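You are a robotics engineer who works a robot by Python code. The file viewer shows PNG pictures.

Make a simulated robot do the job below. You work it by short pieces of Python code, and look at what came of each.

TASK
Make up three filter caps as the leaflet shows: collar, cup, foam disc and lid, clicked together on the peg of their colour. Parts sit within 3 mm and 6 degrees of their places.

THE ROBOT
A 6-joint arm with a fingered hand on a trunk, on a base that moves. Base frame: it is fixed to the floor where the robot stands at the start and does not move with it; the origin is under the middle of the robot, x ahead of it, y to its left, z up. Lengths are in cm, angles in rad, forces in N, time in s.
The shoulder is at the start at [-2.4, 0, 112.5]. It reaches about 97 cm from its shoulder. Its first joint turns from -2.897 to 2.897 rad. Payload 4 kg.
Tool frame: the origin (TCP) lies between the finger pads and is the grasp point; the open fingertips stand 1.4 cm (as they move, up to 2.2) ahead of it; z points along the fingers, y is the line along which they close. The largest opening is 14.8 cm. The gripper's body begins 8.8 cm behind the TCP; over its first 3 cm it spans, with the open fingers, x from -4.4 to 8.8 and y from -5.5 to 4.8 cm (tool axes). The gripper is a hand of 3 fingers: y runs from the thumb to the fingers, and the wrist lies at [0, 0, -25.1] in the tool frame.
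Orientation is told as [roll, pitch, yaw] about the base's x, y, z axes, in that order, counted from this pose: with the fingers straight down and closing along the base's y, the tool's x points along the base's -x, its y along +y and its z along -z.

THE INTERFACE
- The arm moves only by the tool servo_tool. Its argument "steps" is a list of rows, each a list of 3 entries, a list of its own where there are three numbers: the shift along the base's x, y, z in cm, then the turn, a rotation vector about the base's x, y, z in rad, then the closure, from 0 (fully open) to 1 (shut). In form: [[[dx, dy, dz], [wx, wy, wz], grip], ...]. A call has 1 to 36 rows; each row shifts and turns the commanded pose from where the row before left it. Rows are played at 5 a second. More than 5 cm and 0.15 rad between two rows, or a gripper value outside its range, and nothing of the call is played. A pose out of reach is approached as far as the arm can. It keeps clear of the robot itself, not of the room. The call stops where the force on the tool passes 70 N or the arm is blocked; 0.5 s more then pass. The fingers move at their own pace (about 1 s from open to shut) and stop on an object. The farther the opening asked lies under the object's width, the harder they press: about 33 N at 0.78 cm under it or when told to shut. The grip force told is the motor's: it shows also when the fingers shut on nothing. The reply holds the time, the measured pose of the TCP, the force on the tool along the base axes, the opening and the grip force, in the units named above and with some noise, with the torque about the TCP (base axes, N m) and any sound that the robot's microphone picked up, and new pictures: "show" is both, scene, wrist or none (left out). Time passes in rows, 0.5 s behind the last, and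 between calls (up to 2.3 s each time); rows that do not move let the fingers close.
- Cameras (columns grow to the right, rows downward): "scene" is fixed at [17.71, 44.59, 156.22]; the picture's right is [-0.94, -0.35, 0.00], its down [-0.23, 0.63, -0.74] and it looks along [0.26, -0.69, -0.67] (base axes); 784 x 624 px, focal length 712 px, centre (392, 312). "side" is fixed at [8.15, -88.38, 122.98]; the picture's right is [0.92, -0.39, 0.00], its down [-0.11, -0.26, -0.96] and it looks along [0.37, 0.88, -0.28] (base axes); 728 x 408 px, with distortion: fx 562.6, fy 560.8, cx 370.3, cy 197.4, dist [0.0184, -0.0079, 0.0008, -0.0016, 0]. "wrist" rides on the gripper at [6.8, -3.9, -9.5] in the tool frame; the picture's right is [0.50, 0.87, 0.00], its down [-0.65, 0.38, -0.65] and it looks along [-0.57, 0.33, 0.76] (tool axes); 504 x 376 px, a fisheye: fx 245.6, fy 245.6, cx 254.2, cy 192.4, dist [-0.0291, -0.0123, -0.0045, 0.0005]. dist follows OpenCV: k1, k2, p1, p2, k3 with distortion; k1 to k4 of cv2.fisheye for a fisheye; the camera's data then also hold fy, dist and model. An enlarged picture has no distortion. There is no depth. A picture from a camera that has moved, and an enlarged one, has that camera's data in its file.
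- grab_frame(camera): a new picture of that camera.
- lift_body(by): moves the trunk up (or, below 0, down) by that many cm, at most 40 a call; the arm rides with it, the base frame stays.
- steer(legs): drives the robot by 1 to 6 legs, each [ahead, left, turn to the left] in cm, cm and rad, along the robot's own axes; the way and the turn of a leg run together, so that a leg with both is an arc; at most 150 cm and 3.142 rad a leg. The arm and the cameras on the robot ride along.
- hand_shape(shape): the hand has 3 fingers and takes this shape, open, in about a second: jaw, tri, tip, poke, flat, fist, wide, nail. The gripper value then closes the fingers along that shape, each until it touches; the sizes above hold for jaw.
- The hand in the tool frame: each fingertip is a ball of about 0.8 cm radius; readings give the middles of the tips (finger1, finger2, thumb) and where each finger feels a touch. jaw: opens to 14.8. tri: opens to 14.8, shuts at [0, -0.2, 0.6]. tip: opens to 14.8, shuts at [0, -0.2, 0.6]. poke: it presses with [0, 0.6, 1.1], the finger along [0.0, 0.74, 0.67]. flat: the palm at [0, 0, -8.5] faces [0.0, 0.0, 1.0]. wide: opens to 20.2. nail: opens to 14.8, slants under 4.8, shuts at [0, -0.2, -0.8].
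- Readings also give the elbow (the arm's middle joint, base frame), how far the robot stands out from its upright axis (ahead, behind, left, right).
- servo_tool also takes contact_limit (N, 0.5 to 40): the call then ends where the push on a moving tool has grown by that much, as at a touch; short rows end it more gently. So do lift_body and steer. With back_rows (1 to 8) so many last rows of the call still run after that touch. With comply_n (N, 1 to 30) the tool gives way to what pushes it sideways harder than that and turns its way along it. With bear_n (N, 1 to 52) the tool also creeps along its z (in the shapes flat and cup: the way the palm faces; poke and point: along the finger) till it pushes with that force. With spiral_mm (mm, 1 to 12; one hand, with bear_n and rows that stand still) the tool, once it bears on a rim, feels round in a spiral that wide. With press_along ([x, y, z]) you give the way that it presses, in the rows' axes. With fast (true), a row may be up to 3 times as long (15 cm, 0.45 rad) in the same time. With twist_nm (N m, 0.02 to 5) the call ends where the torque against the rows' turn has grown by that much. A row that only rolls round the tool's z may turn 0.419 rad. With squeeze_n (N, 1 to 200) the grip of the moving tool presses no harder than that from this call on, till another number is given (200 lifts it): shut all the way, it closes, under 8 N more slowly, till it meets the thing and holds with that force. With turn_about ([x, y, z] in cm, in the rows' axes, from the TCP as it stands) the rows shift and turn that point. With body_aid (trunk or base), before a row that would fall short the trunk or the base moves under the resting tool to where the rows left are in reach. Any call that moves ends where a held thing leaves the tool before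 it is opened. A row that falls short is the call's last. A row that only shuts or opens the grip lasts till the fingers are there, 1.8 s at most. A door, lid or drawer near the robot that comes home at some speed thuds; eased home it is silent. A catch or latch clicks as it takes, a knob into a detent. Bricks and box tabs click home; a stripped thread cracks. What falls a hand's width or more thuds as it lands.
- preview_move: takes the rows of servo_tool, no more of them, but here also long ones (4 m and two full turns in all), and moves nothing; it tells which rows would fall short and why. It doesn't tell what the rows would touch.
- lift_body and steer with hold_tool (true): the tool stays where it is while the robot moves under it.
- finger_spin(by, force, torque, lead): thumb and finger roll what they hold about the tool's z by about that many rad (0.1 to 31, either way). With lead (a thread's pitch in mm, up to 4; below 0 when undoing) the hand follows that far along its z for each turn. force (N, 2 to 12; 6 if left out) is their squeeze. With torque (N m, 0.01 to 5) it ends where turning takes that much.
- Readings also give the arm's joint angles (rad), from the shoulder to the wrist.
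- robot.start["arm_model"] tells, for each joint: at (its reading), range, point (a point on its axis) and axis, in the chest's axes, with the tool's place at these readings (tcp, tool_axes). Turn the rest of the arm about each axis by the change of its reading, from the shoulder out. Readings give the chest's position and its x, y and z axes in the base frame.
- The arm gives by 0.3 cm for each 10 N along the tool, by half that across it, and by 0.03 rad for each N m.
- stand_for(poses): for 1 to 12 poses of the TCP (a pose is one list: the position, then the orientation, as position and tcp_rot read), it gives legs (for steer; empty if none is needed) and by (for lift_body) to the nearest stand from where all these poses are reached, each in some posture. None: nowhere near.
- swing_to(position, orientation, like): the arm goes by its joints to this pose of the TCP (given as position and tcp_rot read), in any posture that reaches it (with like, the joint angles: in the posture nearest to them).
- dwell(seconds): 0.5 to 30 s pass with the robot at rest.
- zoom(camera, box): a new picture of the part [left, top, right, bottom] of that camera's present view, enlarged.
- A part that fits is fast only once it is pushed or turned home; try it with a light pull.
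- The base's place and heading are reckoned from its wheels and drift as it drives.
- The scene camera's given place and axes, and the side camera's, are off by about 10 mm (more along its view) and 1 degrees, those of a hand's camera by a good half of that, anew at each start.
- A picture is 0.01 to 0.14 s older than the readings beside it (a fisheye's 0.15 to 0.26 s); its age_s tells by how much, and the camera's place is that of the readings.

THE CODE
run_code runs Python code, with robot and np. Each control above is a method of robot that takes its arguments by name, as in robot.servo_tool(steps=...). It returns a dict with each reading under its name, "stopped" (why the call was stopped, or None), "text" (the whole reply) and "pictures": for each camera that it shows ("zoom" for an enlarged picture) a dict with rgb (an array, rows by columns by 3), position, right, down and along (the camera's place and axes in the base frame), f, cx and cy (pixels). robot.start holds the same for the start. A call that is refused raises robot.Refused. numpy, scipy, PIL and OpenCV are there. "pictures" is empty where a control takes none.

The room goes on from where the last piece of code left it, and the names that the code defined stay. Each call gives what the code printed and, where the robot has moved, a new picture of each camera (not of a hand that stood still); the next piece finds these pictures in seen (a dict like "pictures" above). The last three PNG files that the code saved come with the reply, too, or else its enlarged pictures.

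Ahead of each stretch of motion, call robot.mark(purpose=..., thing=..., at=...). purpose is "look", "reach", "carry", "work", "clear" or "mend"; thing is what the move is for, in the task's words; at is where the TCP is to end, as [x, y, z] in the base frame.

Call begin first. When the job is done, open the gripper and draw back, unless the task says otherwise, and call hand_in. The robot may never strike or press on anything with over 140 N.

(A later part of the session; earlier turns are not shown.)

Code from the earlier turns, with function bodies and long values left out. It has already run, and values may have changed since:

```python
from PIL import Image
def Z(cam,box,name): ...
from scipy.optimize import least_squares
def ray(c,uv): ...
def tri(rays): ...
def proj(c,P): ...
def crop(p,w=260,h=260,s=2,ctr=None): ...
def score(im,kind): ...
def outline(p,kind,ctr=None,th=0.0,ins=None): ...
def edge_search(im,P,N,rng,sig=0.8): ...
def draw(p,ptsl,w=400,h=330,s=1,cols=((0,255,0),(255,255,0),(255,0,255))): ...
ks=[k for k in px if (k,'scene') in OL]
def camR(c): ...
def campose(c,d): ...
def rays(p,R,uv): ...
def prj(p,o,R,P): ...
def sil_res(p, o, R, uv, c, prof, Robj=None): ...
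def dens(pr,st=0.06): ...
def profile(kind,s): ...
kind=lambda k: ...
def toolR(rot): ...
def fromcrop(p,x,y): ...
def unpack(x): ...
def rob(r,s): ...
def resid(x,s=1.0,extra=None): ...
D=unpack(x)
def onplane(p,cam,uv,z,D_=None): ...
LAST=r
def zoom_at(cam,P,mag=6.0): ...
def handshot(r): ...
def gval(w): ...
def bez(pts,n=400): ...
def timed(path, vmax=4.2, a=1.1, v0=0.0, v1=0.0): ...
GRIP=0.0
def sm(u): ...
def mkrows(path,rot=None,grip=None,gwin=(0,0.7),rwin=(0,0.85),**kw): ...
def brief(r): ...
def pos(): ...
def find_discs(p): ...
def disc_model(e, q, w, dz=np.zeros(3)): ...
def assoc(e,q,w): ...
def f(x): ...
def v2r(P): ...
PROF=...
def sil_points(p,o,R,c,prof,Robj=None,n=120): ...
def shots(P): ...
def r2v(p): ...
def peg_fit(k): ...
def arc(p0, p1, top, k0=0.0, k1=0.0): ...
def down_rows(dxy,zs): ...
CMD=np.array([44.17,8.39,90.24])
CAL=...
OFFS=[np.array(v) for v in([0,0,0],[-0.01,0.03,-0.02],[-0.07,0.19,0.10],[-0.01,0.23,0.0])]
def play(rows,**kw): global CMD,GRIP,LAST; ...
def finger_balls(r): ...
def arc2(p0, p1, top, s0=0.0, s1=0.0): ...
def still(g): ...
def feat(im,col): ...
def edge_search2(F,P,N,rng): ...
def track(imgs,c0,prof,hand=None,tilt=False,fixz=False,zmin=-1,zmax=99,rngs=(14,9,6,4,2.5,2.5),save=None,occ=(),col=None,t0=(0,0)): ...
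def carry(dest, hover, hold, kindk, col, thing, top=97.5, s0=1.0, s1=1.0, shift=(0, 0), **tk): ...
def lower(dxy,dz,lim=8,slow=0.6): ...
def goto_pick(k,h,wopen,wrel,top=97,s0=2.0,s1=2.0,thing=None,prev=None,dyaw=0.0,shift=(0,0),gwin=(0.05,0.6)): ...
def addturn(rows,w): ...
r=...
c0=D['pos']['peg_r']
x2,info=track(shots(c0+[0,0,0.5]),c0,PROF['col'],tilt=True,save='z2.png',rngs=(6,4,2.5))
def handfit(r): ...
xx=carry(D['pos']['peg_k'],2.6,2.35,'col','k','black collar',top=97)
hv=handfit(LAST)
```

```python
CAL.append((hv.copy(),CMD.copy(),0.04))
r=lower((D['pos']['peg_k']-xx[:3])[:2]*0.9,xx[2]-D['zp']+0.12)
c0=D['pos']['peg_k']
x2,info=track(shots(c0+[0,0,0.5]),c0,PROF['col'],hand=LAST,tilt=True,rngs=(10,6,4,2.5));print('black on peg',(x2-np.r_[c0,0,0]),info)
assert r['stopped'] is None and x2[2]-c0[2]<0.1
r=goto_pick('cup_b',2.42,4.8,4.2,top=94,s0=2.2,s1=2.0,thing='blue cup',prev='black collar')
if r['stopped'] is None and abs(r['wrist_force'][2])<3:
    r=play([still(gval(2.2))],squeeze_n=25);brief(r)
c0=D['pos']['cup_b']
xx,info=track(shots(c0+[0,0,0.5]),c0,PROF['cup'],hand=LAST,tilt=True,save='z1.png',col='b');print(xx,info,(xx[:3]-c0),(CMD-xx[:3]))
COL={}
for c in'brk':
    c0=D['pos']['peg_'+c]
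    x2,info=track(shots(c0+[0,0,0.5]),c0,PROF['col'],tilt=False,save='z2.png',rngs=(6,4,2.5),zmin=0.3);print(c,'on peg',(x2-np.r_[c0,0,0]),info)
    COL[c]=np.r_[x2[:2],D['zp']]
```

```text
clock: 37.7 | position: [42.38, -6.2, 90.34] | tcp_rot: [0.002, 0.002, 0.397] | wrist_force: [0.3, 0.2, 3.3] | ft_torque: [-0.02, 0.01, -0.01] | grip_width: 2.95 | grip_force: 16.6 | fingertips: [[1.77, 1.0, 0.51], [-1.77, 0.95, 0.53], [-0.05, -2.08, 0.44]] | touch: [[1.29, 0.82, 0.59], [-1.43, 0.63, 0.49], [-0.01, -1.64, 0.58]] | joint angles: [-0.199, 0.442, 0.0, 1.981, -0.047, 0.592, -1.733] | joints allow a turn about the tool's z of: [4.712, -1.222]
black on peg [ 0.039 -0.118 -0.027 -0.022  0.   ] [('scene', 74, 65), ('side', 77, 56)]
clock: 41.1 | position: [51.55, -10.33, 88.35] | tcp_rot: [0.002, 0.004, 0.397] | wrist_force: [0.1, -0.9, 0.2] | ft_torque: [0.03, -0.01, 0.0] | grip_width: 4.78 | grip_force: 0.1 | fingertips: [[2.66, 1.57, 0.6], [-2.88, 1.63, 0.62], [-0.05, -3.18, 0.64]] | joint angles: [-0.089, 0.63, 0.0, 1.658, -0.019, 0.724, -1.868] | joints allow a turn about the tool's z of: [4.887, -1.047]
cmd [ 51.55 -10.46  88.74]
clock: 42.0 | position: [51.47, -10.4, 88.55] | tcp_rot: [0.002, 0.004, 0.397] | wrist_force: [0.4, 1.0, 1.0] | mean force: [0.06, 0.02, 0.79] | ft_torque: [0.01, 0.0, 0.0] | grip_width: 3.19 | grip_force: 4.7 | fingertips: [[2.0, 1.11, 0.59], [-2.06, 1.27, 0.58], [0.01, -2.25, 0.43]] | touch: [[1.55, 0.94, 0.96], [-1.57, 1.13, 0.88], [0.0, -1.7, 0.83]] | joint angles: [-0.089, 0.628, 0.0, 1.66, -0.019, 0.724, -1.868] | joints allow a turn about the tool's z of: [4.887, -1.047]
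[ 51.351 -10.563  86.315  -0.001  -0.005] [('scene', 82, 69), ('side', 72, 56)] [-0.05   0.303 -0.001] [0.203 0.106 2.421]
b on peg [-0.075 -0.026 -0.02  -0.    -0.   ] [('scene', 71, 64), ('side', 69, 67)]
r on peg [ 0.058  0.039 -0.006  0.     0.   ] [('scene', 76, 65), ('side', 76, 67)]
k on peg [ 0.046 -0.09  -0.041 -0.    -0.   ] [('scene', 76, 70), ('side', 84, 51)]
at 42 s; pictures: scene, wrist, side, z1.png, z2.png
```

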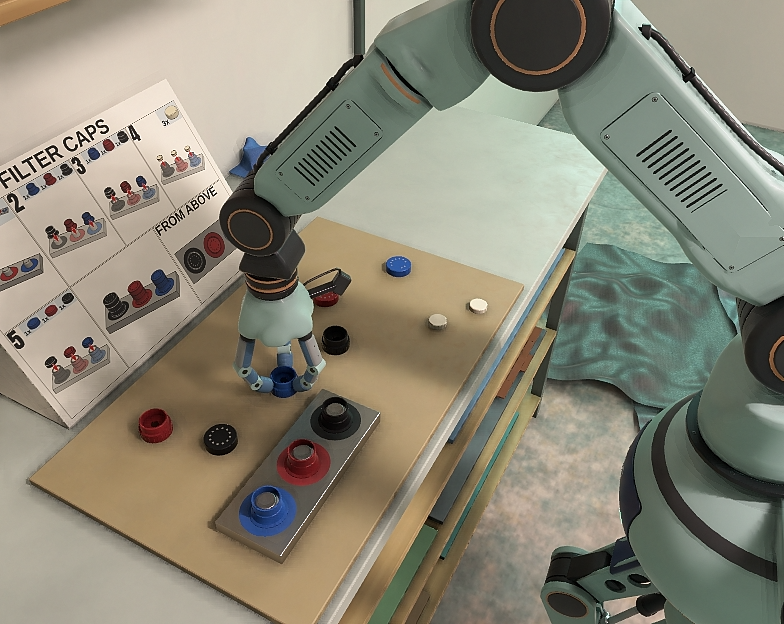

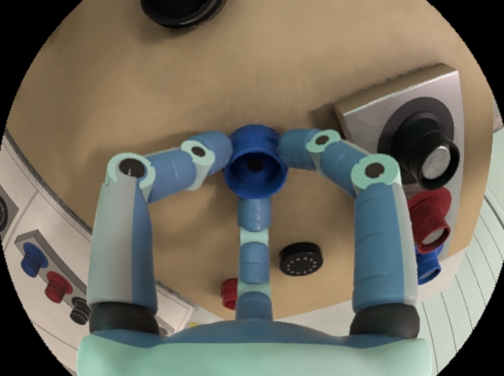

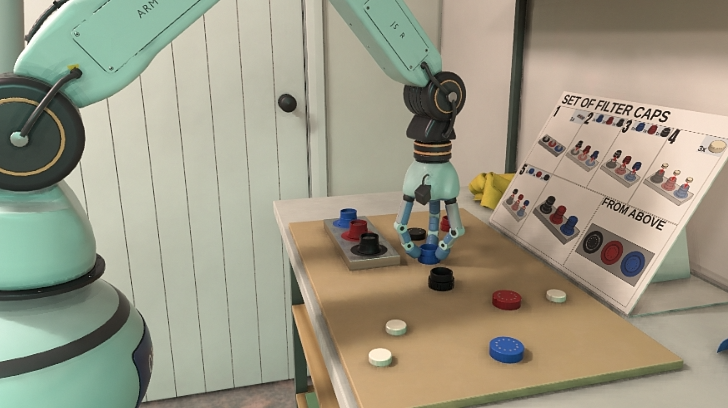

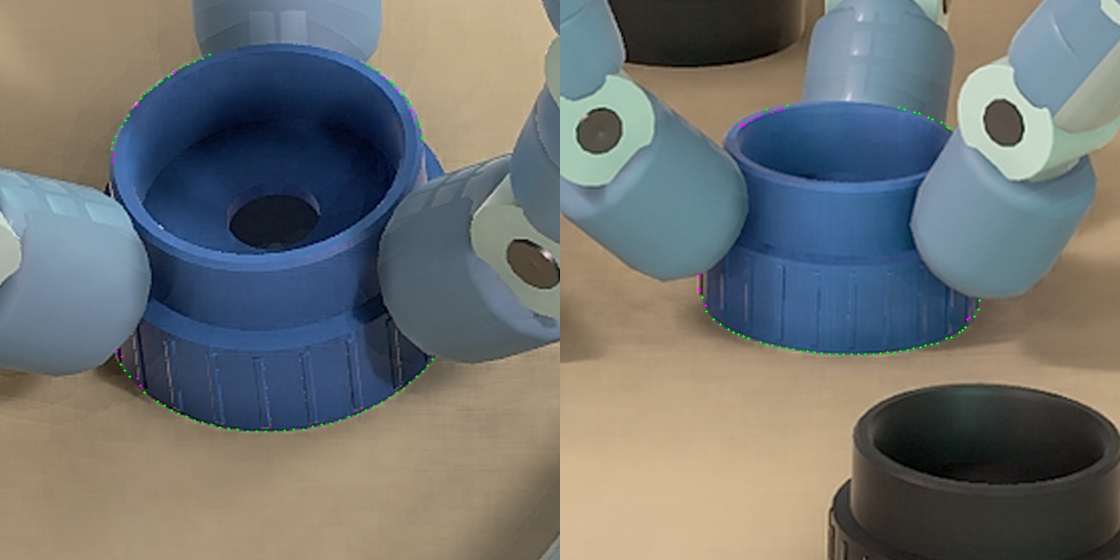

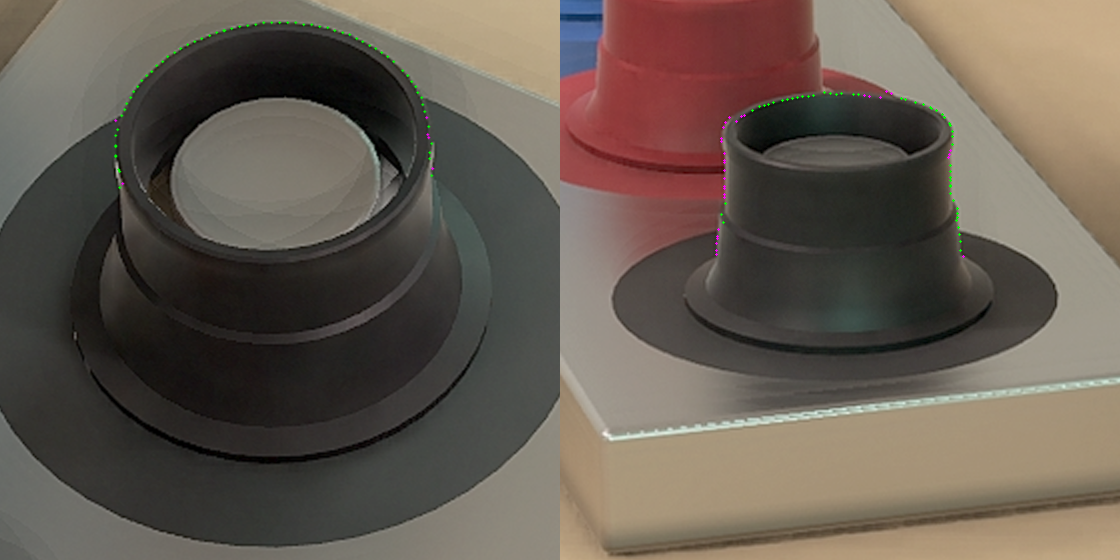

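```python
hv=handfit(LAST);print(hv,'cmd-hv',CMD-hv,'read-hv',pos()-hv,'part-hv',xx[:3]-hv)
print(LAST['text'])
Image.fromarray(zoom_at('side',xx[:3]+[0,0,1.5],6)['rgb']).save('z1.png')
```

```text
handfit 6 q [ 3.93  -0.866  5.195 -4.03 ] rms 0.21
[ 51.374 -10.65   88.674] cmd-hv [0.179 0.193 0.062] read-hv [ 0.096  0.25  -0.124] part-hv [-0.024  0.087 -2.359]
clock: 42.0
position: [51.47, -10.4, 88.55]
tcp_rot: [0.002, 0.004, 0.397]
wrist_force: [0.4, 1.0, 1.0]
mean force: [0.06, 0.02, 0.79]
ft_torque: [0.01, 0.0, 0.0]
grip_width: 3.19
grip_force: 4.7
shape: jaw
fingertips: [[2.0, 1.11, 0.59], [-2.06, 1.27, 0.58], [0.01, -2.25, 0.43]]
touch: [[1.55, 0.94, 0.96], [-1.57, 1.13, 0.88], [0.0, -1.7, 0.83]]
joint angles: [-0.089, 0.628, 0.0, 1.66, -0.019, 0.724, -1.868]
elbow: [26.08, -12.75, 136.97]
joints allow a turn about the tool's z of: [4.887, -1.047]
trunk travel left (down, up): [-27.5, 4.2]
robot x, y, heading: [0.13, -15.01, -0.001]
stands out: [56.7, 27.8, 35.6, 26.0]
chest position: [-5.48, -14.92, 112.98]
chest axes: [[0.9912, -0.0023, -0.1322], [0.0023, 1.0, 0.0], [0.1322, -0.0003, 0.9912]]
at 42 s; pictures: z1.png
```

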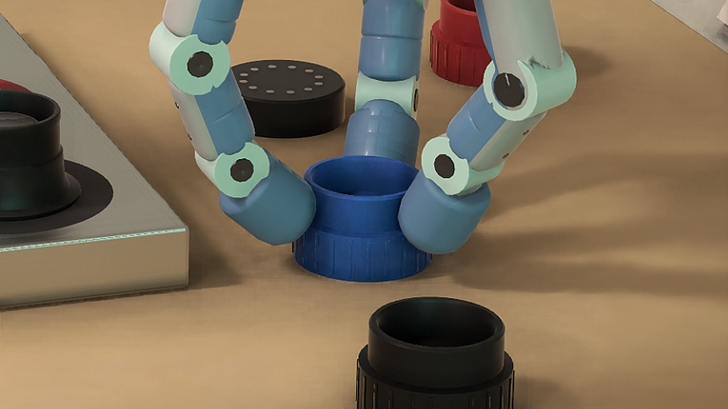

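```python
CAL.append((hv.copy(),CMD.copy(),0.08))
robot.mark(purpose='mend',thing='blue cup',at=list(CMD+[0,0,0.27]))
r=play([[[0,0,0.05],[0,0,0],gval(3.8)],[[0,0,0.22],[0,0,0],gval(3.8)],still(gval(3.8)),still(gval(2.2))],squeeze_n=25);brief(r)
c0=xx[:3].copy()
xx,info=track(shots(c0+[0,0,0.5]),c0,PROF['cup'],hand=LAST,tilt=True,save='z1.png',col='b');print(xx,info,(xx[:3]-c0),(CMD-xx[:3]))
hv=handfit(LAST);print(hv,'cmd-hv',CMD-hv,'read-hv',pos()-hv,'part-hv',xx[:3]-hv)
```

```text
clock: 44.0 | position: [51.46, -10.47, 88.9] | tcp_rot: [0.002, 0.004, 0.397] | wrist_force: [0.0, 0.2, 1.0] | mean force: [0.2, 0.1, 0.4] | ft_torque: [-0.02, 0.0, -0.02] | grip_width: 3.03 | grip_force: 24.8 | fingertips: [[1.83, 1.16, 0.49], [-1.91, 1.0, 0.59], [-0.06, -2.03, 0.53]] | touch: [[1.39, 0.79, 0.56], [-1.37, 0.79, 0.49], [-0.01, -1.52, 0.56]] | joint angles: [-0.086, 0.621, 0.0, 1.66, -0.017, 0.73, -1.871] | joints allow a turn about the tool's z of: [4.887, -1.047]
[ 51.32  -10.797  86.376   0.006   0.005] [('scene', 83, 74), ('side', 72, 32)] [-0.03  -0.234  0.062] [0.233 0.341 2.629]
handfit 6 q [ 3.784 -0.859  5.084 -4.005] rms 0.44
[ 51.348 -10.832  89.007] cmd-hv [ 0.205  0.375 -0.002] read-hv [ 0.112  0.362 -0.107] part-hv [-0.028  0.035 -2.631]
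at 44 s; pictures: scene, wrist, side, z1.png
```

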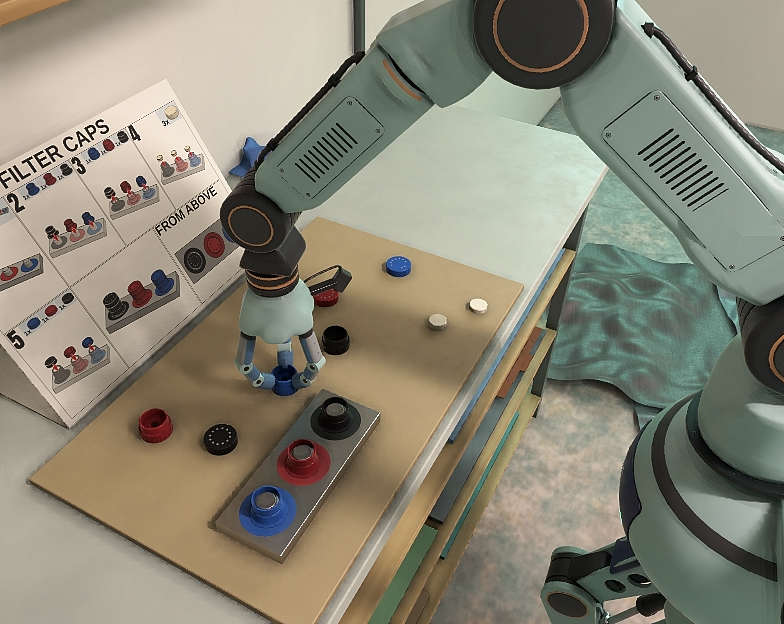

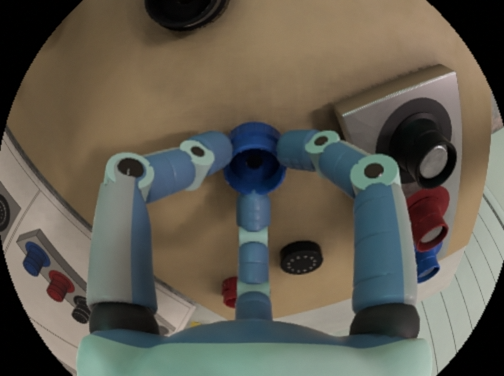

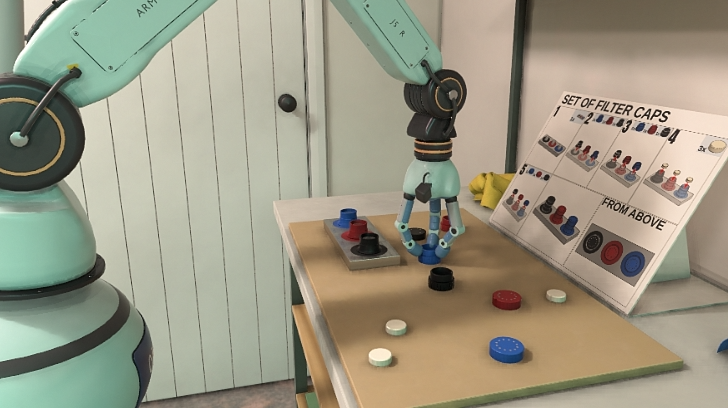

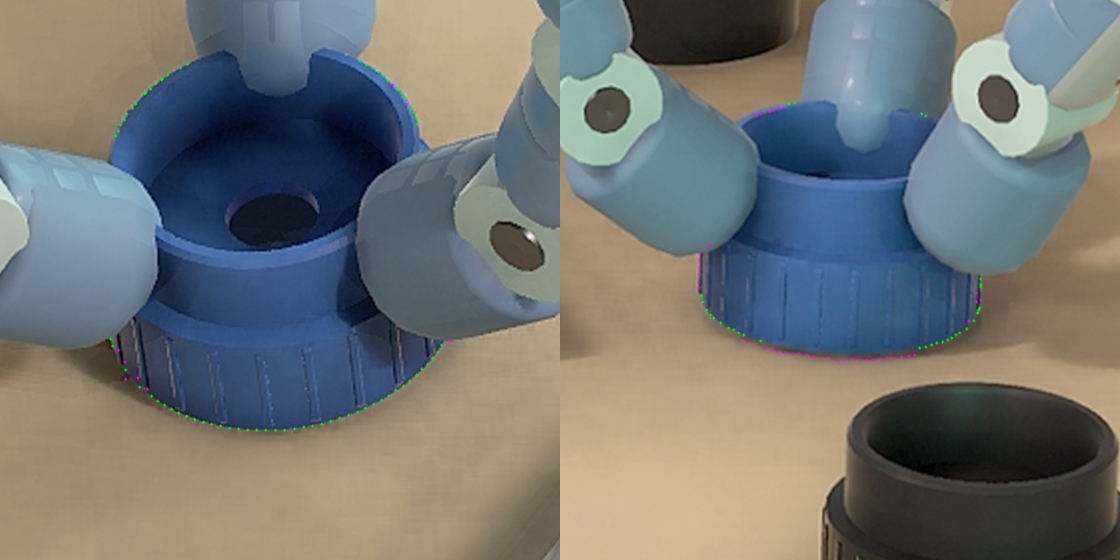

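```python
CAL[-1]=(hv.copy(),CMD.copy(),0.04)
CAL.append((np.array([42.32,-6.54,90.4]),np.array([42.39,-6.04,90.3]),0.04))
CAL.append((np.array([43.30,0.63,90.4]),np.array([43.325,1.157,90.43]),0.05))
for k in ks: print(k,(v2r(D['pos'][k])-D['pos'][k])[:2].round(2),end='; ')
inh=(xx[:3]-hv)
xx=carry(COL['b']+[0,0,1.4],1.5,2.63,'cup','b','blue cup',top=96,s0=2.0,s1=0.8,shift=-inh[:2])
hv=handfit(LAST);print(hv,'cmd-hv',CMD-hv,'read-hv',pos()-hv,'part-hv',xx[:3]-hv)
```

```text
peg_b [0.04 0.61]; peg_r [0.06 0.53]; peg_k [0.09 0.45]; col_r [0.23 0.38]; col_b [0.19 0.29]; col_k [0.1  0.19]; cup_r [0.2  0.55]; cup_b [0.17 0.41]; cup_k [0.15 0.33]; lid_r [0.17 0.3 ]; lid_b [0.13 0.22]; lid_k [0.15 0.53]; foam1 [0.2  0.33]; foam2 [0.08 0.24]; foam3 [0.05 0.2 ]; clock: 47.0 | position: [44.07, 8.18, 93.54] | tcp_rot: [0.002, 0.002, 0.397] | wrist_force: [-0.6, 0.3, 0.3] | ft_torque: [0.02, 0.02, 0.01] | grip_width: 3.06 | grip_force: 25.1 | fingertips: [[1.83, 1.16, 0.49], [-1.73, 1.05, 0.42], [0.0, -2.03, 0.36]] | touch: [[1.39, 0.75, 0.51], [-1.39, 0.72, 0.44], [0.03, -1.48, 0.36]] | joint angles: [-0.475, 0.511, 0.0, 1.733, -0.086, 0.782, -1.436] | joints allow a turn about the tool's z of: [4.363, -1.571]
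part [43.943  7.887 91.037 -0.014  0.002] [('scene', 80, 60), ('side', 68, 48)] off [-0.119  0.163  1.526] cmd-part [0.186 0.411 2.604]
handfit 7 q [ 3.76  -0.891  5.071 -4.155] rms 6.99
[44.02   7.77  93.333] cmd-hv [0.109 0.528 0.309] read-hv [0.05  0.41  0.207] part-hv [-0.077  0.117 -2.296]
at 47 s; pictures: scene, wrist, side, z1.png
```

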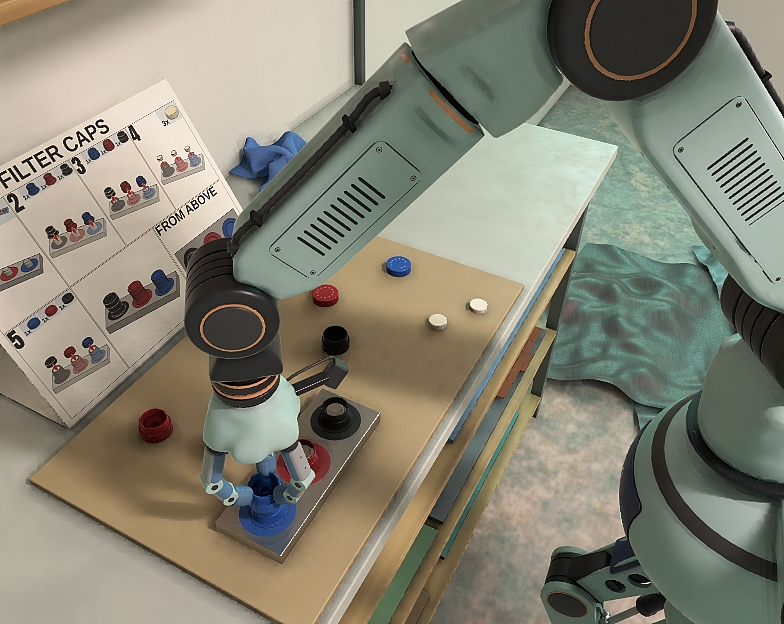

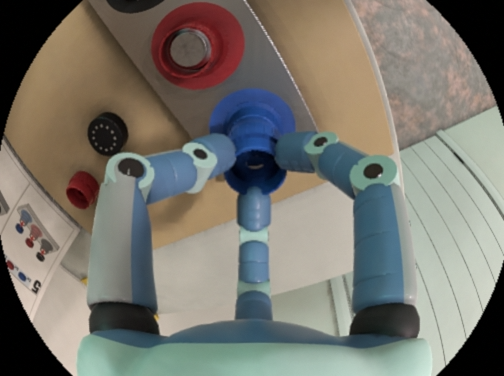

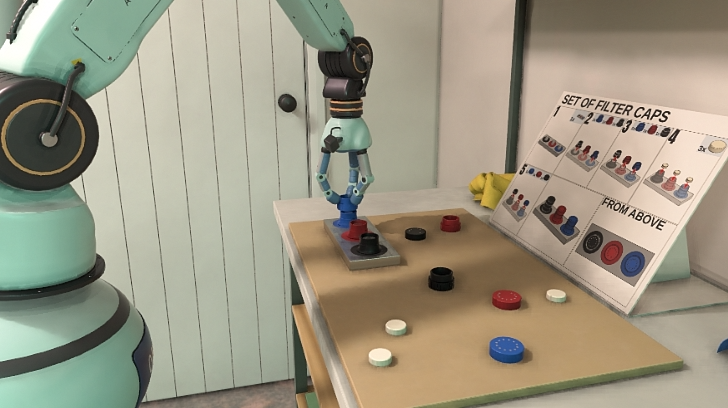

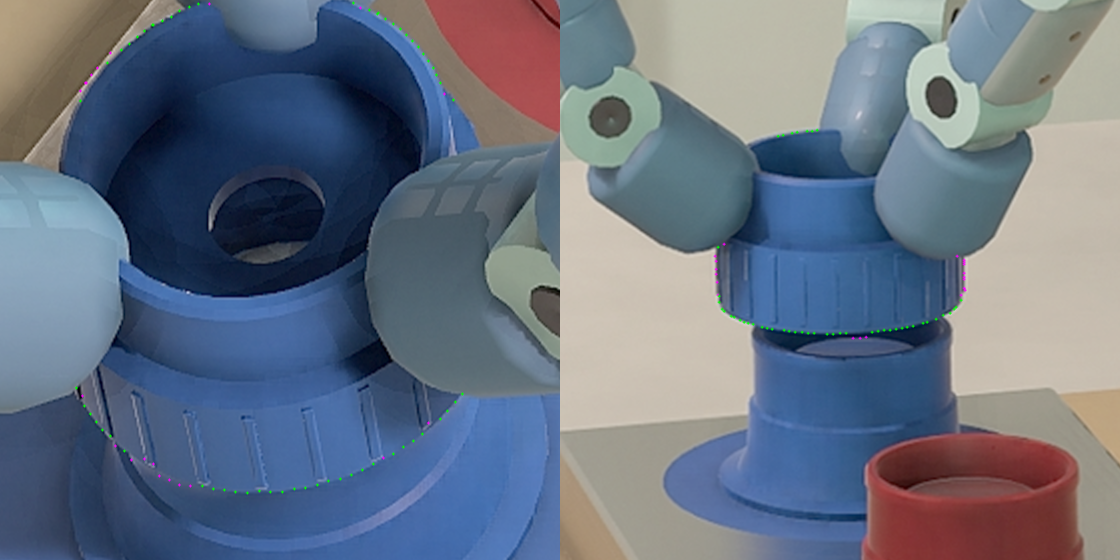

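```python
def handfit(r,verbose=True):
    e=handshot(r);e['pos']=r2v(CMD)
    Rt=np.hypot(e['tips'][:2,0],e['tips'][:2,1]).mean();ht=e['tips'][:2,2].mean()
    u=np.clip((3.6-Rt)/1.55,0,1.3)
    q0=np.array([Rt+1.45+0.26*u,ht-1.6+0.3*u,5.9-0.85*u,-4.28+0.3*u])
    w=np.array([0.802,0.904,0.802,0.904])
    obs={k:v for k,v in assoc(e,q0,w).items() if k[1][0]!=2}
    def f(x,s):
        M=disc_model(e,x[:4],w,x[4:])
        out=[rob(prj(p,*campose(c,D[c]),M[k])[0]-uv,s) for (c,k),(p,uv) in obs.items()]
        out.append([(np.hypot(x[0]-Rt,x[1]-ht)-2.142)/0.03,(np.hypot(x[0]-x[2],x[1]-x[3])-3.405)/0.02]);out.append(x[4:]/0.3)
        return np.concatenate(out)
    x=np.r_[q0,0,0,0]
    for s_ in(5,2,0.7): s=least_squares(f,x,args=(s_,));x=s.x
    if verbose: print('handfit',len(obs),'q',s.x[:4],'rms',np.sqrt(np.mean(s.fun**2)).round(2))
    return e['pos']+s.x[4:]
def meas(c0,kindk,col,dest,save='z1.png',**tk):
    c0=np.array(c0[:3],float)
    xx,info=track(shots(c0+[0,0,0.5]),c0,PROF[kindk],hand=LAST,tilt=True,save=save,col=col,**tk)
    print('part',xx,info,'off',(xx[:3]-dest),'cmd-part',CMD-xx[:3]);return xx
dest=COL['b']+[0,0,1.4]
d=(dest-xx[:3])*0.7
r=play([[[d[0]*0.6,d[1]*0.6,-0.15],[0,0,0],GRIP],[[d[0]*0.4,d[1]*0.4,-0.15],[0,0,0],GRIP]],contact_limit=5);brief(r)
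xx=meas(xx[:3]+[d[0],d[1],-0.3],'cup','b',dest,rngs=(8,5,3,2.5))
if np.hypot(*(xx[:2]-dest[:2]))<0.09:
    d=(dest-xx[:3])*0.7
    r=play([[[d[0],d[1],-0.1],[0,0,0],GRIP]]+[[[0,0,-0.2],[0,0,0],GRIP]]*7,contact_limit=6);brief(r)
    xx=meas(np.r_[dest[:2],CMD[2]-2.6-LAST['wrist_force'][2]*-0.03],'cup','b',dest,save='z2.png')
```

```text
clock: 47.7 | position: [44.24, 8.26, 93.3] | tcp_rot: [0.002, 0.004, 0.397] | wrist_force: [0.2, -0.2, -1.1] | ft_torque: [-0.01, -0.01, 0.03] | grip_width: 3.06 | grip_force: 25.0 | fingertips: [[1.83, 1.16, 0.49], [-1.73, 1.05, 0.42], [0.0, -2.03, 0.36]] | touch: [[1.41, 0.78, 0.53], [-1.49, 0.79, 0.51], [0.0, -1.45, 0.35]] | joint angles: [-0.471, 0.517, 0.0, 1.731, -0.086, 0.78, -1.44] | joints allow a turn about the tool's z of: [4.363, -1.571]
part [44.108  7.77  90.802 -0.01   0.004] [('scene', 79, 63), ('side', 63, 35)] off [0.046 0.046 1.29 ] cmd-part [0.104 0.414 2.54 ]
clock: 49.6 | position: [44.15, 7.96, 91.84] | tcp_rot: [0.002, 0.002, 0.397] | wrist_force: [-0.1, -1.0, 4.4] | ft_torque: [0.02, -0.02, -0.01] | grip_width: 3.11 | grip_force: 24.9 | fingertips: [[1.83, 1.16, 0.49], [-1.73, 1.05, 0.42], [0.0, -2.03, 0.36]] | touch: [[1.39, 0.78, 0.53], [-1.41, 0.96, 0.48], [-0.01, -1.52, 0.4]] | joint angles: [-0.469, 0.541, 0.0, 1.737, -0.087, 0.749, -1.44] | joints allow a turn about the tool's z of: [4.363, -1.571] | heard: snap
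part [44.1    7.72  89.465 -0.004 -0.005] [('scene', 78, 70), ('side', 59, 50)] off [ 0.038 -0.005 -0.046] cmd-part [0.079 0.433 2.376]
at 50 s; pictures: scene, wrist, side, z1.png, z2.png
```

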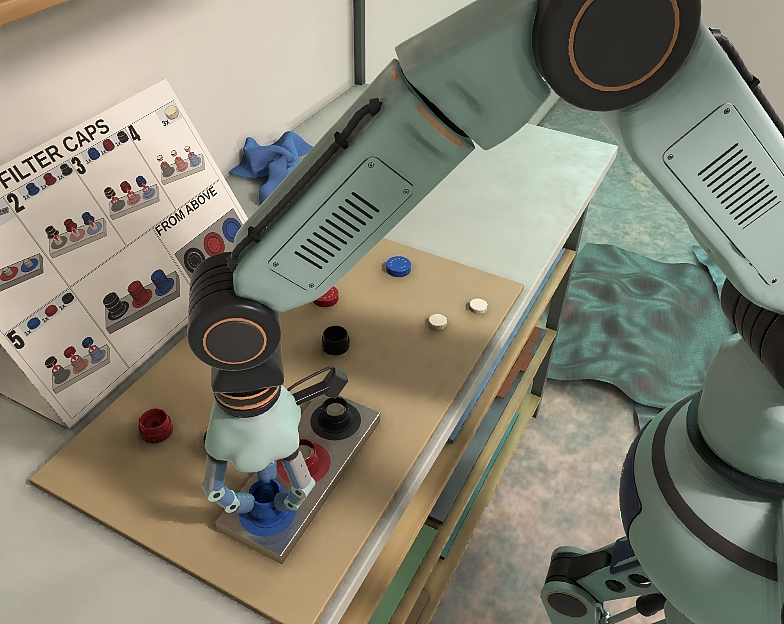

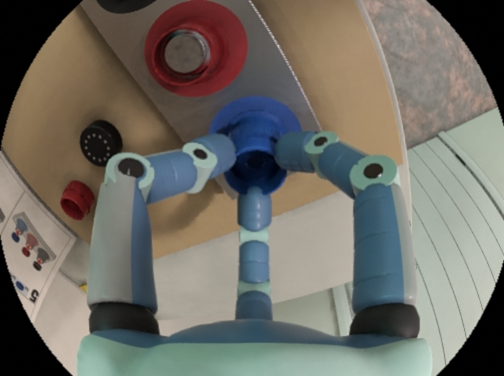

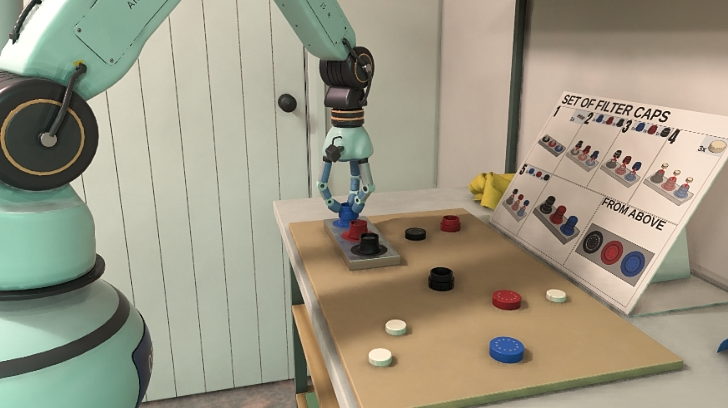

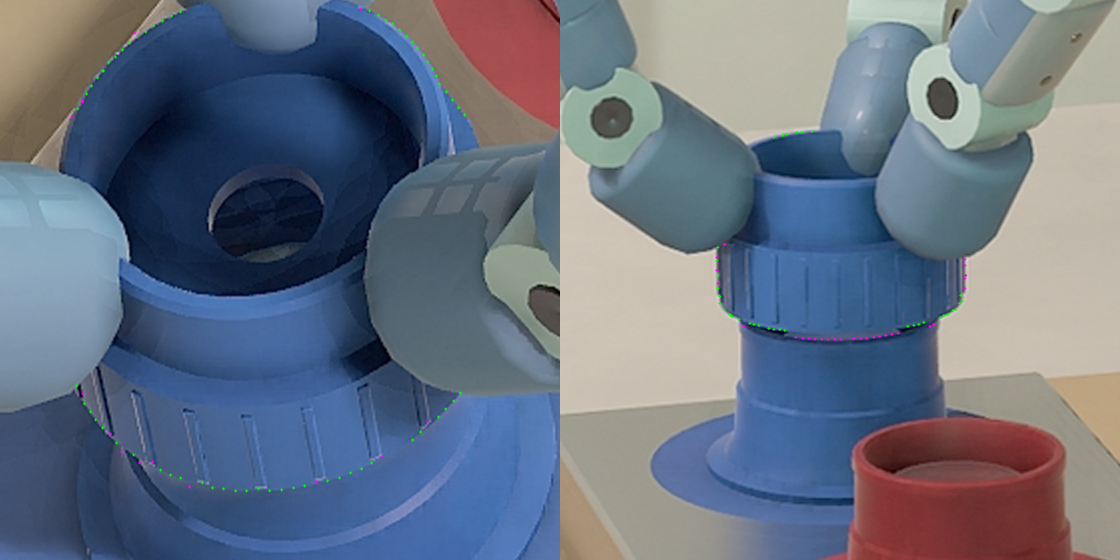

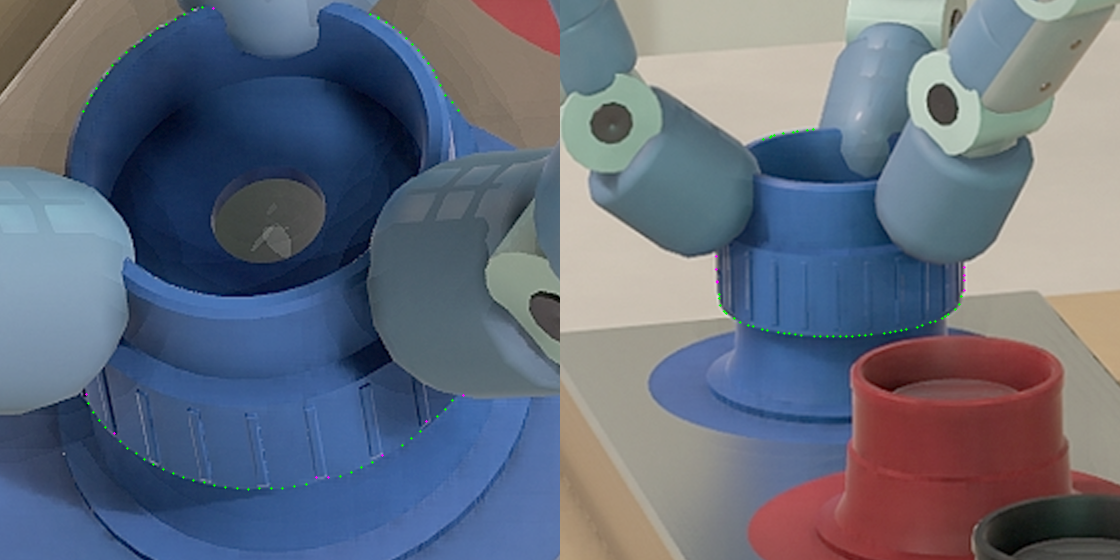

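```python
robot.mark(purpose='work',thing='blue cup',at=list(CMD-[0,0,0.25]))
r=play([[[0,0,-0.13],[0,0,0],GRIP]]*2+[still(GRIP)]*2);brief(r)
xx=meas(xx,'cup','b',dest,rngs=(6,4,2.5),save=None)
r=play([[[0,0,0.25],[0,0,0],GRIP]]*3);brief(r)
xx=meas(xx[:3]+[0,0,0.3],'cup','b',dest,save='z1.png')
c0=COL['b']+[0,0,xx[2]-89.465]
x2,info=track(shots(c0+[0,0,0.5]),c0,PROF['col'],hand=LAST,tilt=False,save='z2.png',rngs=(8,6,4,2.5),zmax=0.5);print('collar',(x2-np.r_[COL['b'],0,0]),info)
```

```text
clock: 50.4 | position: [44.16, 7.96, 91.82] | tcp_rot: [0.003, 0.0, 0.397] | wrist_force: [-0.4, -0.3, 9.7] | mean force: [-0.64, -0.34, 8.95] | ft_torque: [0.06, 0.02, 0.01] | grip_width: 3.11 | grip_force: 24.8 | fingertips: [[1.83, 1.16, 0.49], [-1.73, 1.05, 0.42], [0.0, -2.03, 0.36]] | touch: [[1.39, 0.79, 0.62], [-1.35, 0.94, 0.63], [-0.04, -1.54, 0.41]] | joint angles: [-0.468, 0.541, 0.0, 1.737, -0.086, 0.747, -1.442] | joints allow a turn about the tool's z of: [4.363, -1.571]
part [44.076  7.738 89.45   0.014  0.018] [('scene', 81, 68), ('side', 64, 42)] off [ 0.014  0.014 -0.061] cmd-part [0.104 0.415 2.131]
clock: 51.3 | position: [44.32, 8.02, 92.25] | tcp_rot: [0.002, 0.004, 0.397] | wrist_force: [0.6, 0.8, 0.0] | ft_torque: [-0.01, 0.04, -0.01] | grip_width: 3.1 | grip_force: 25.4 | fingertips: [[1.83, 1.16, 0.49], [-1.73, 1.05, 0.42], [0.0, -2.03, 0.36]] | touch: [[1.45, 0.77, 0.5], [-1.41, 0.89, 0.52], [0.06, -1.47, 0.39]] | joint angles: [-0.469, 0.534, 0.0, 1.737, -0.087, 0.757, -1.44] | joints allow a turn about the tool's z of: [4.363, -1.571]
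part [44.071  7.749 89.763 -0.006  0.002] [('scene', 75, 69), ('side', 66, 52)] off [0.009 0.025 0.251] cmd-part [0.109 0.404 2.569]
collar [ 0.011  0.043  0.422 -0.     0.   ] [('scene', 66, 50), ('side', 57, 32)]
at 51 s; pictures: scene, wrist, side, z1.png, z2.png
```

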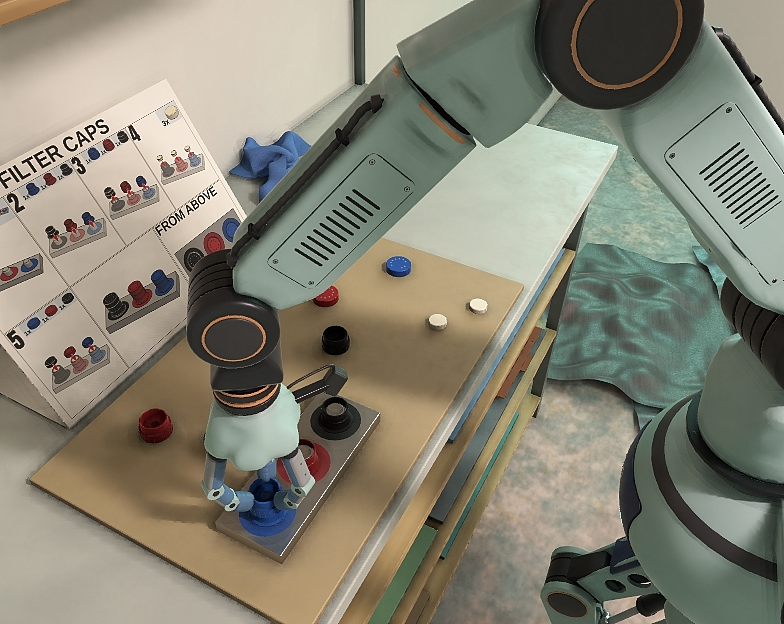

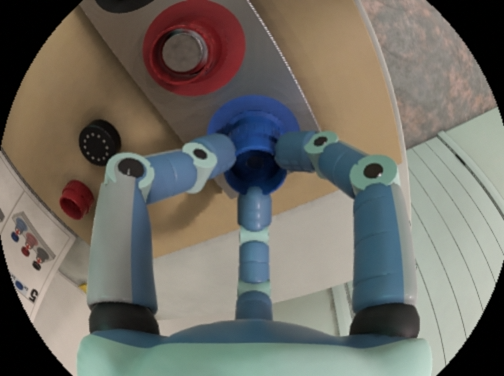

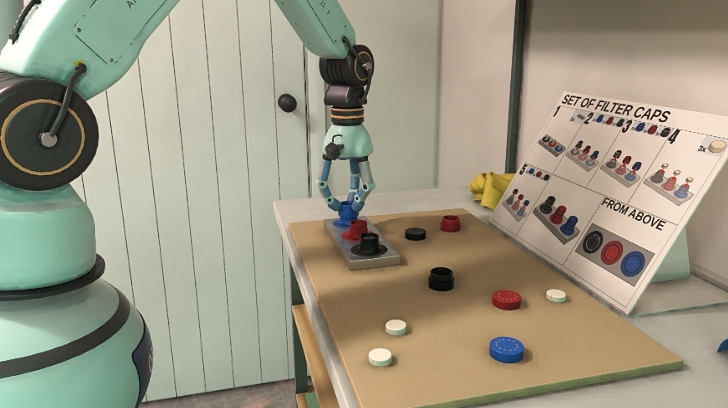

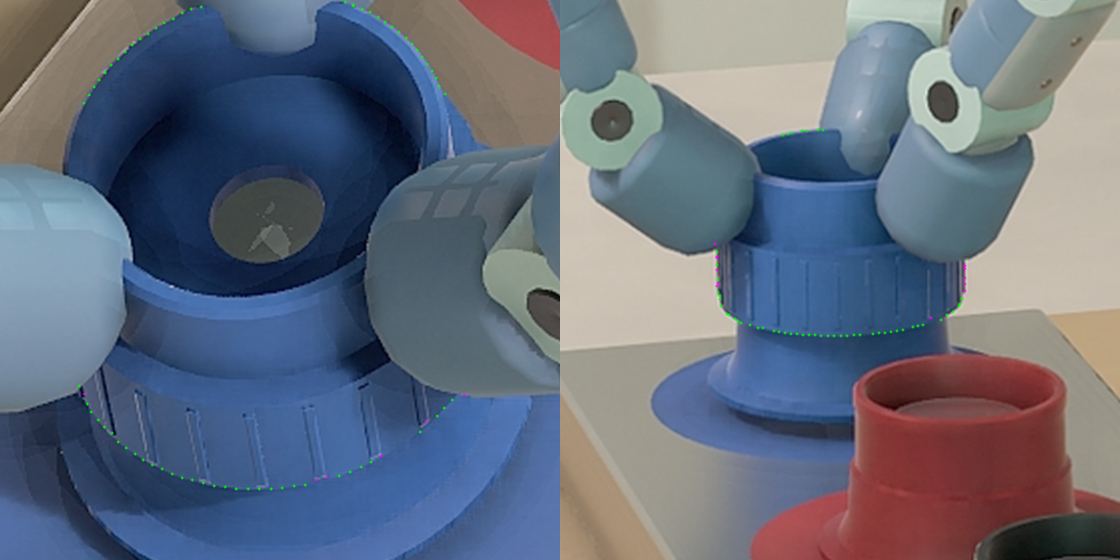

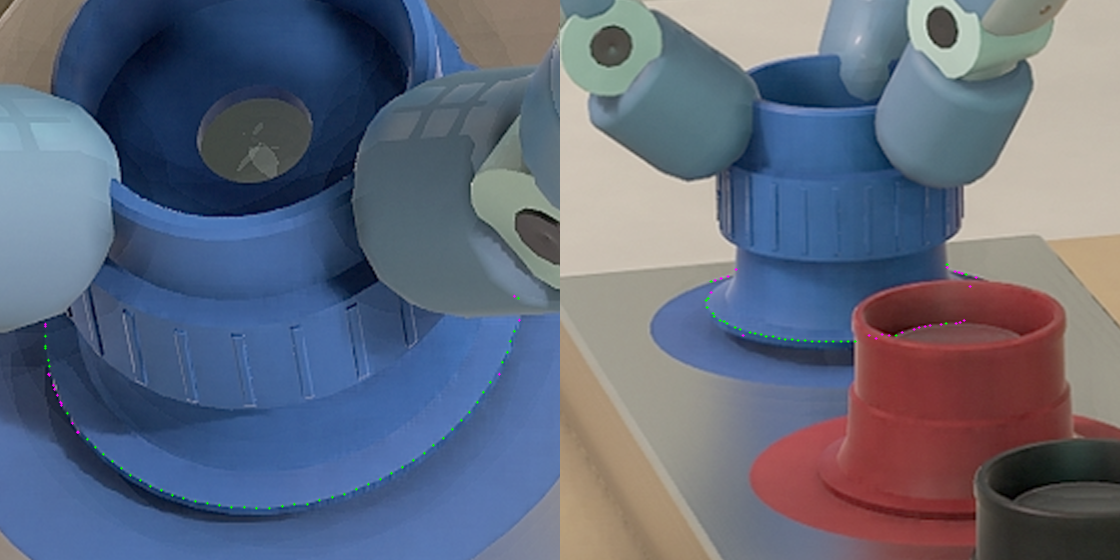

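```python
print(len(CAL))
CAL=[c+(t,) for c,t in zip(CAL,[2,6,9,13,21,25,32,36,44,38,26])]
def addcal(v,s=0.04): CAL.append((np.array(v[:3],float),CMD.copy(),s,LAST['clock']))
def v2r(P):
    c0=np.array([45,-15.])
    def basis(p):
        d=p[:2]-c0
        return np.array([[1,0,d[0]*0.01,-d[1]*0.01],[0,1,d[1]*0.01,d[0]*0.01]])*[0.5,0.5,0.8,0.8]
    def K(a,b,ta,tb): return basis(a)@basis(b).T+np.eye(2)*(0.05**2*np.exp(-np.sum((a-b)**2)/(2*18**2))+0.1**2*np.exp(-abs(ta-tb)/25))
    KK=np.block([[K(a[0],b[0],a[3],b[3]) for b in CAL] for a in CAL])+np.diag(np.repeat([c[2]**2+0.04**2 for c in CAL],2))
    y=np.concatenate([(c[1]-c[0])[:2] for c in CAL])
    d=np.hstack([K(np.array(P,float),b[0],LAST['clock']+2,b[3]) for b in CAL])@np.linalg.solve(KK,y)
    return np.array(P,float)+[d[0],d[1],0]
hv=handfit(LAST);print(hv,'cmd-hv',CMD-hv,'part-hv',xx[:3]-hv);addcal(hv)
robot.mark(purpose='carry',thing='blue cup',at=list(CMD-[0,0,0.38]))
r=play([[[0.03,0,-0.2],[0,0,0],GRIP],[[0.02,0,-0.18],[0,0,0],GRIP]]);brief(r)
r=goto_pick('cup_r',2.68,4.9,4.3,top=95,s0=1.8,s1=2.0,thing='red cup',prev='blue cup')
def grip_and_look(k,kindk,col,w,sq):
    global xx,hv
    r=play([still(gval(w))],squeeze_n=sq);brief(r)
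    c0=D['pos'][k]
    xx=meas(c0,kindk,col,c0)
    hv=handfit(LAST);print(hv,'cmd-hv',CMD-hv,'part-hv',xx[:3]-hv)
if r['stopped'] is None and abs(r['wrist_force'][2])<3: grip_and_look('cup_r','cup','r',2.2,25)
c0=D['pos']['peg_b']+[0,0,1.35]
x2,info=track(shots(c0+[0,0,0.5]),c0,PROF['cup'],tilt=True,save='z2.png',rngs=(8,6,4,2.5));print('blue cup on peg',(x2-np.r_[c0,0,0]),info)
```

```text
11
handfit 6 q [ 3.789 -0.857  5.072 -4.016] rms 0.35
[44.113  7.714 92.34 ] cmd-hv [ 0.066  0.438 -0.008] part-hv [-0.042  0.035 -2.577]
clock: 52.0 | position: [44.34, 8.02, 92.03] | tcp_rot: [0.002, 0.002, 0.397] | wrist_force: [0.3, 0.2, 0.9] | ft_torque: [0.03, 0.0, 0.0] | grip_width: 3.1 | grip_force: 25.1 | fingertips: [[1.83, 1.16, 0.49], [-1.73, 1.05, 0.42], [0.0, -2.03, 0.36]] | touch: [[1.43, 0.77, 0.5], [-1.34, 0.95, 0.6], [-0.05, -1.47, 0.52]] | joint angles: [-0.469, 0.541, 0.0, 1.737, -0.087, 0.75, -1.44] | joints allow a turn about the tool's z of: [4.363, -1.571]
clock: 56.0 | position: [62.91, 1.86, 89.0] | tcp_rot: [0.002, 0.004, 0.397] | wrist_force: [0.6, 0.0, 0.6] | ft_torque: [0.0, 0.01, 0.01] | grip_width: 4.88 | grip_force: 0.1 | fingertips: [[2.77, 1.64, 0.62], [-2.81, 1.65, 0.57], [0.01, -3.19, 0.58]] | joint angles: [-0.257, 0.965, 0.0, 0.948, -0.038, 1.103, -1.698] | joints allow a turn about the tool's z of: [4.712, -1.222]
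cmd [62.85  1.98 89.  ]
clock: 57.1 | position: [62.9, 1.87, 89.02] | tcp_rot: [0.002, 0.004, 0.397] | wrist_force: [0.8, -0.7, -0.5] | mean force: [-0.13, -0.19, 0.08] | ft_torque: [0.01, 0.0, -0.03] | grip_width: 2.95 | grip_force: 25.1 | fingertips: [[1.78, 1.14, 0.48], [-1.8, 0.98, 0.51], [0.03, -2.04, 0.5]] | touch: [[1.29, 0.89, 0.44], [-1.43, 0.76, 0.54], [-0.08, -1.47, 0.46]] | joint angles: [-0.257, 0.965, 0.0, 0.949, -0.038, 1.101, -1.696] | joints allow a turn about the tool's z of: [4.712, -1.222]
part [62.588  1.503 86.467  0.004  0.015] [('scene', 78, 55), ('side', 63, 51)] off [-0.048 -0.034  0.151] cmd-part [0.266 0.48  2.529]
handfit 5 q [ 3.777 -0.818  5.04  -3.976] rms 0.43
[62.634  1.465 89.123] cmd-hv [ 0.22   0.518 -0.128] part-hv [-0.046  0.038 -2.656]
blue cup on peg [-0.013 -0.012  0.011  0.004 -0.003] [('scene', 158, 119), ('side', 136, 106)]
at 57 s; pictures: scene, wrist, side, z1.png, z2.png
```

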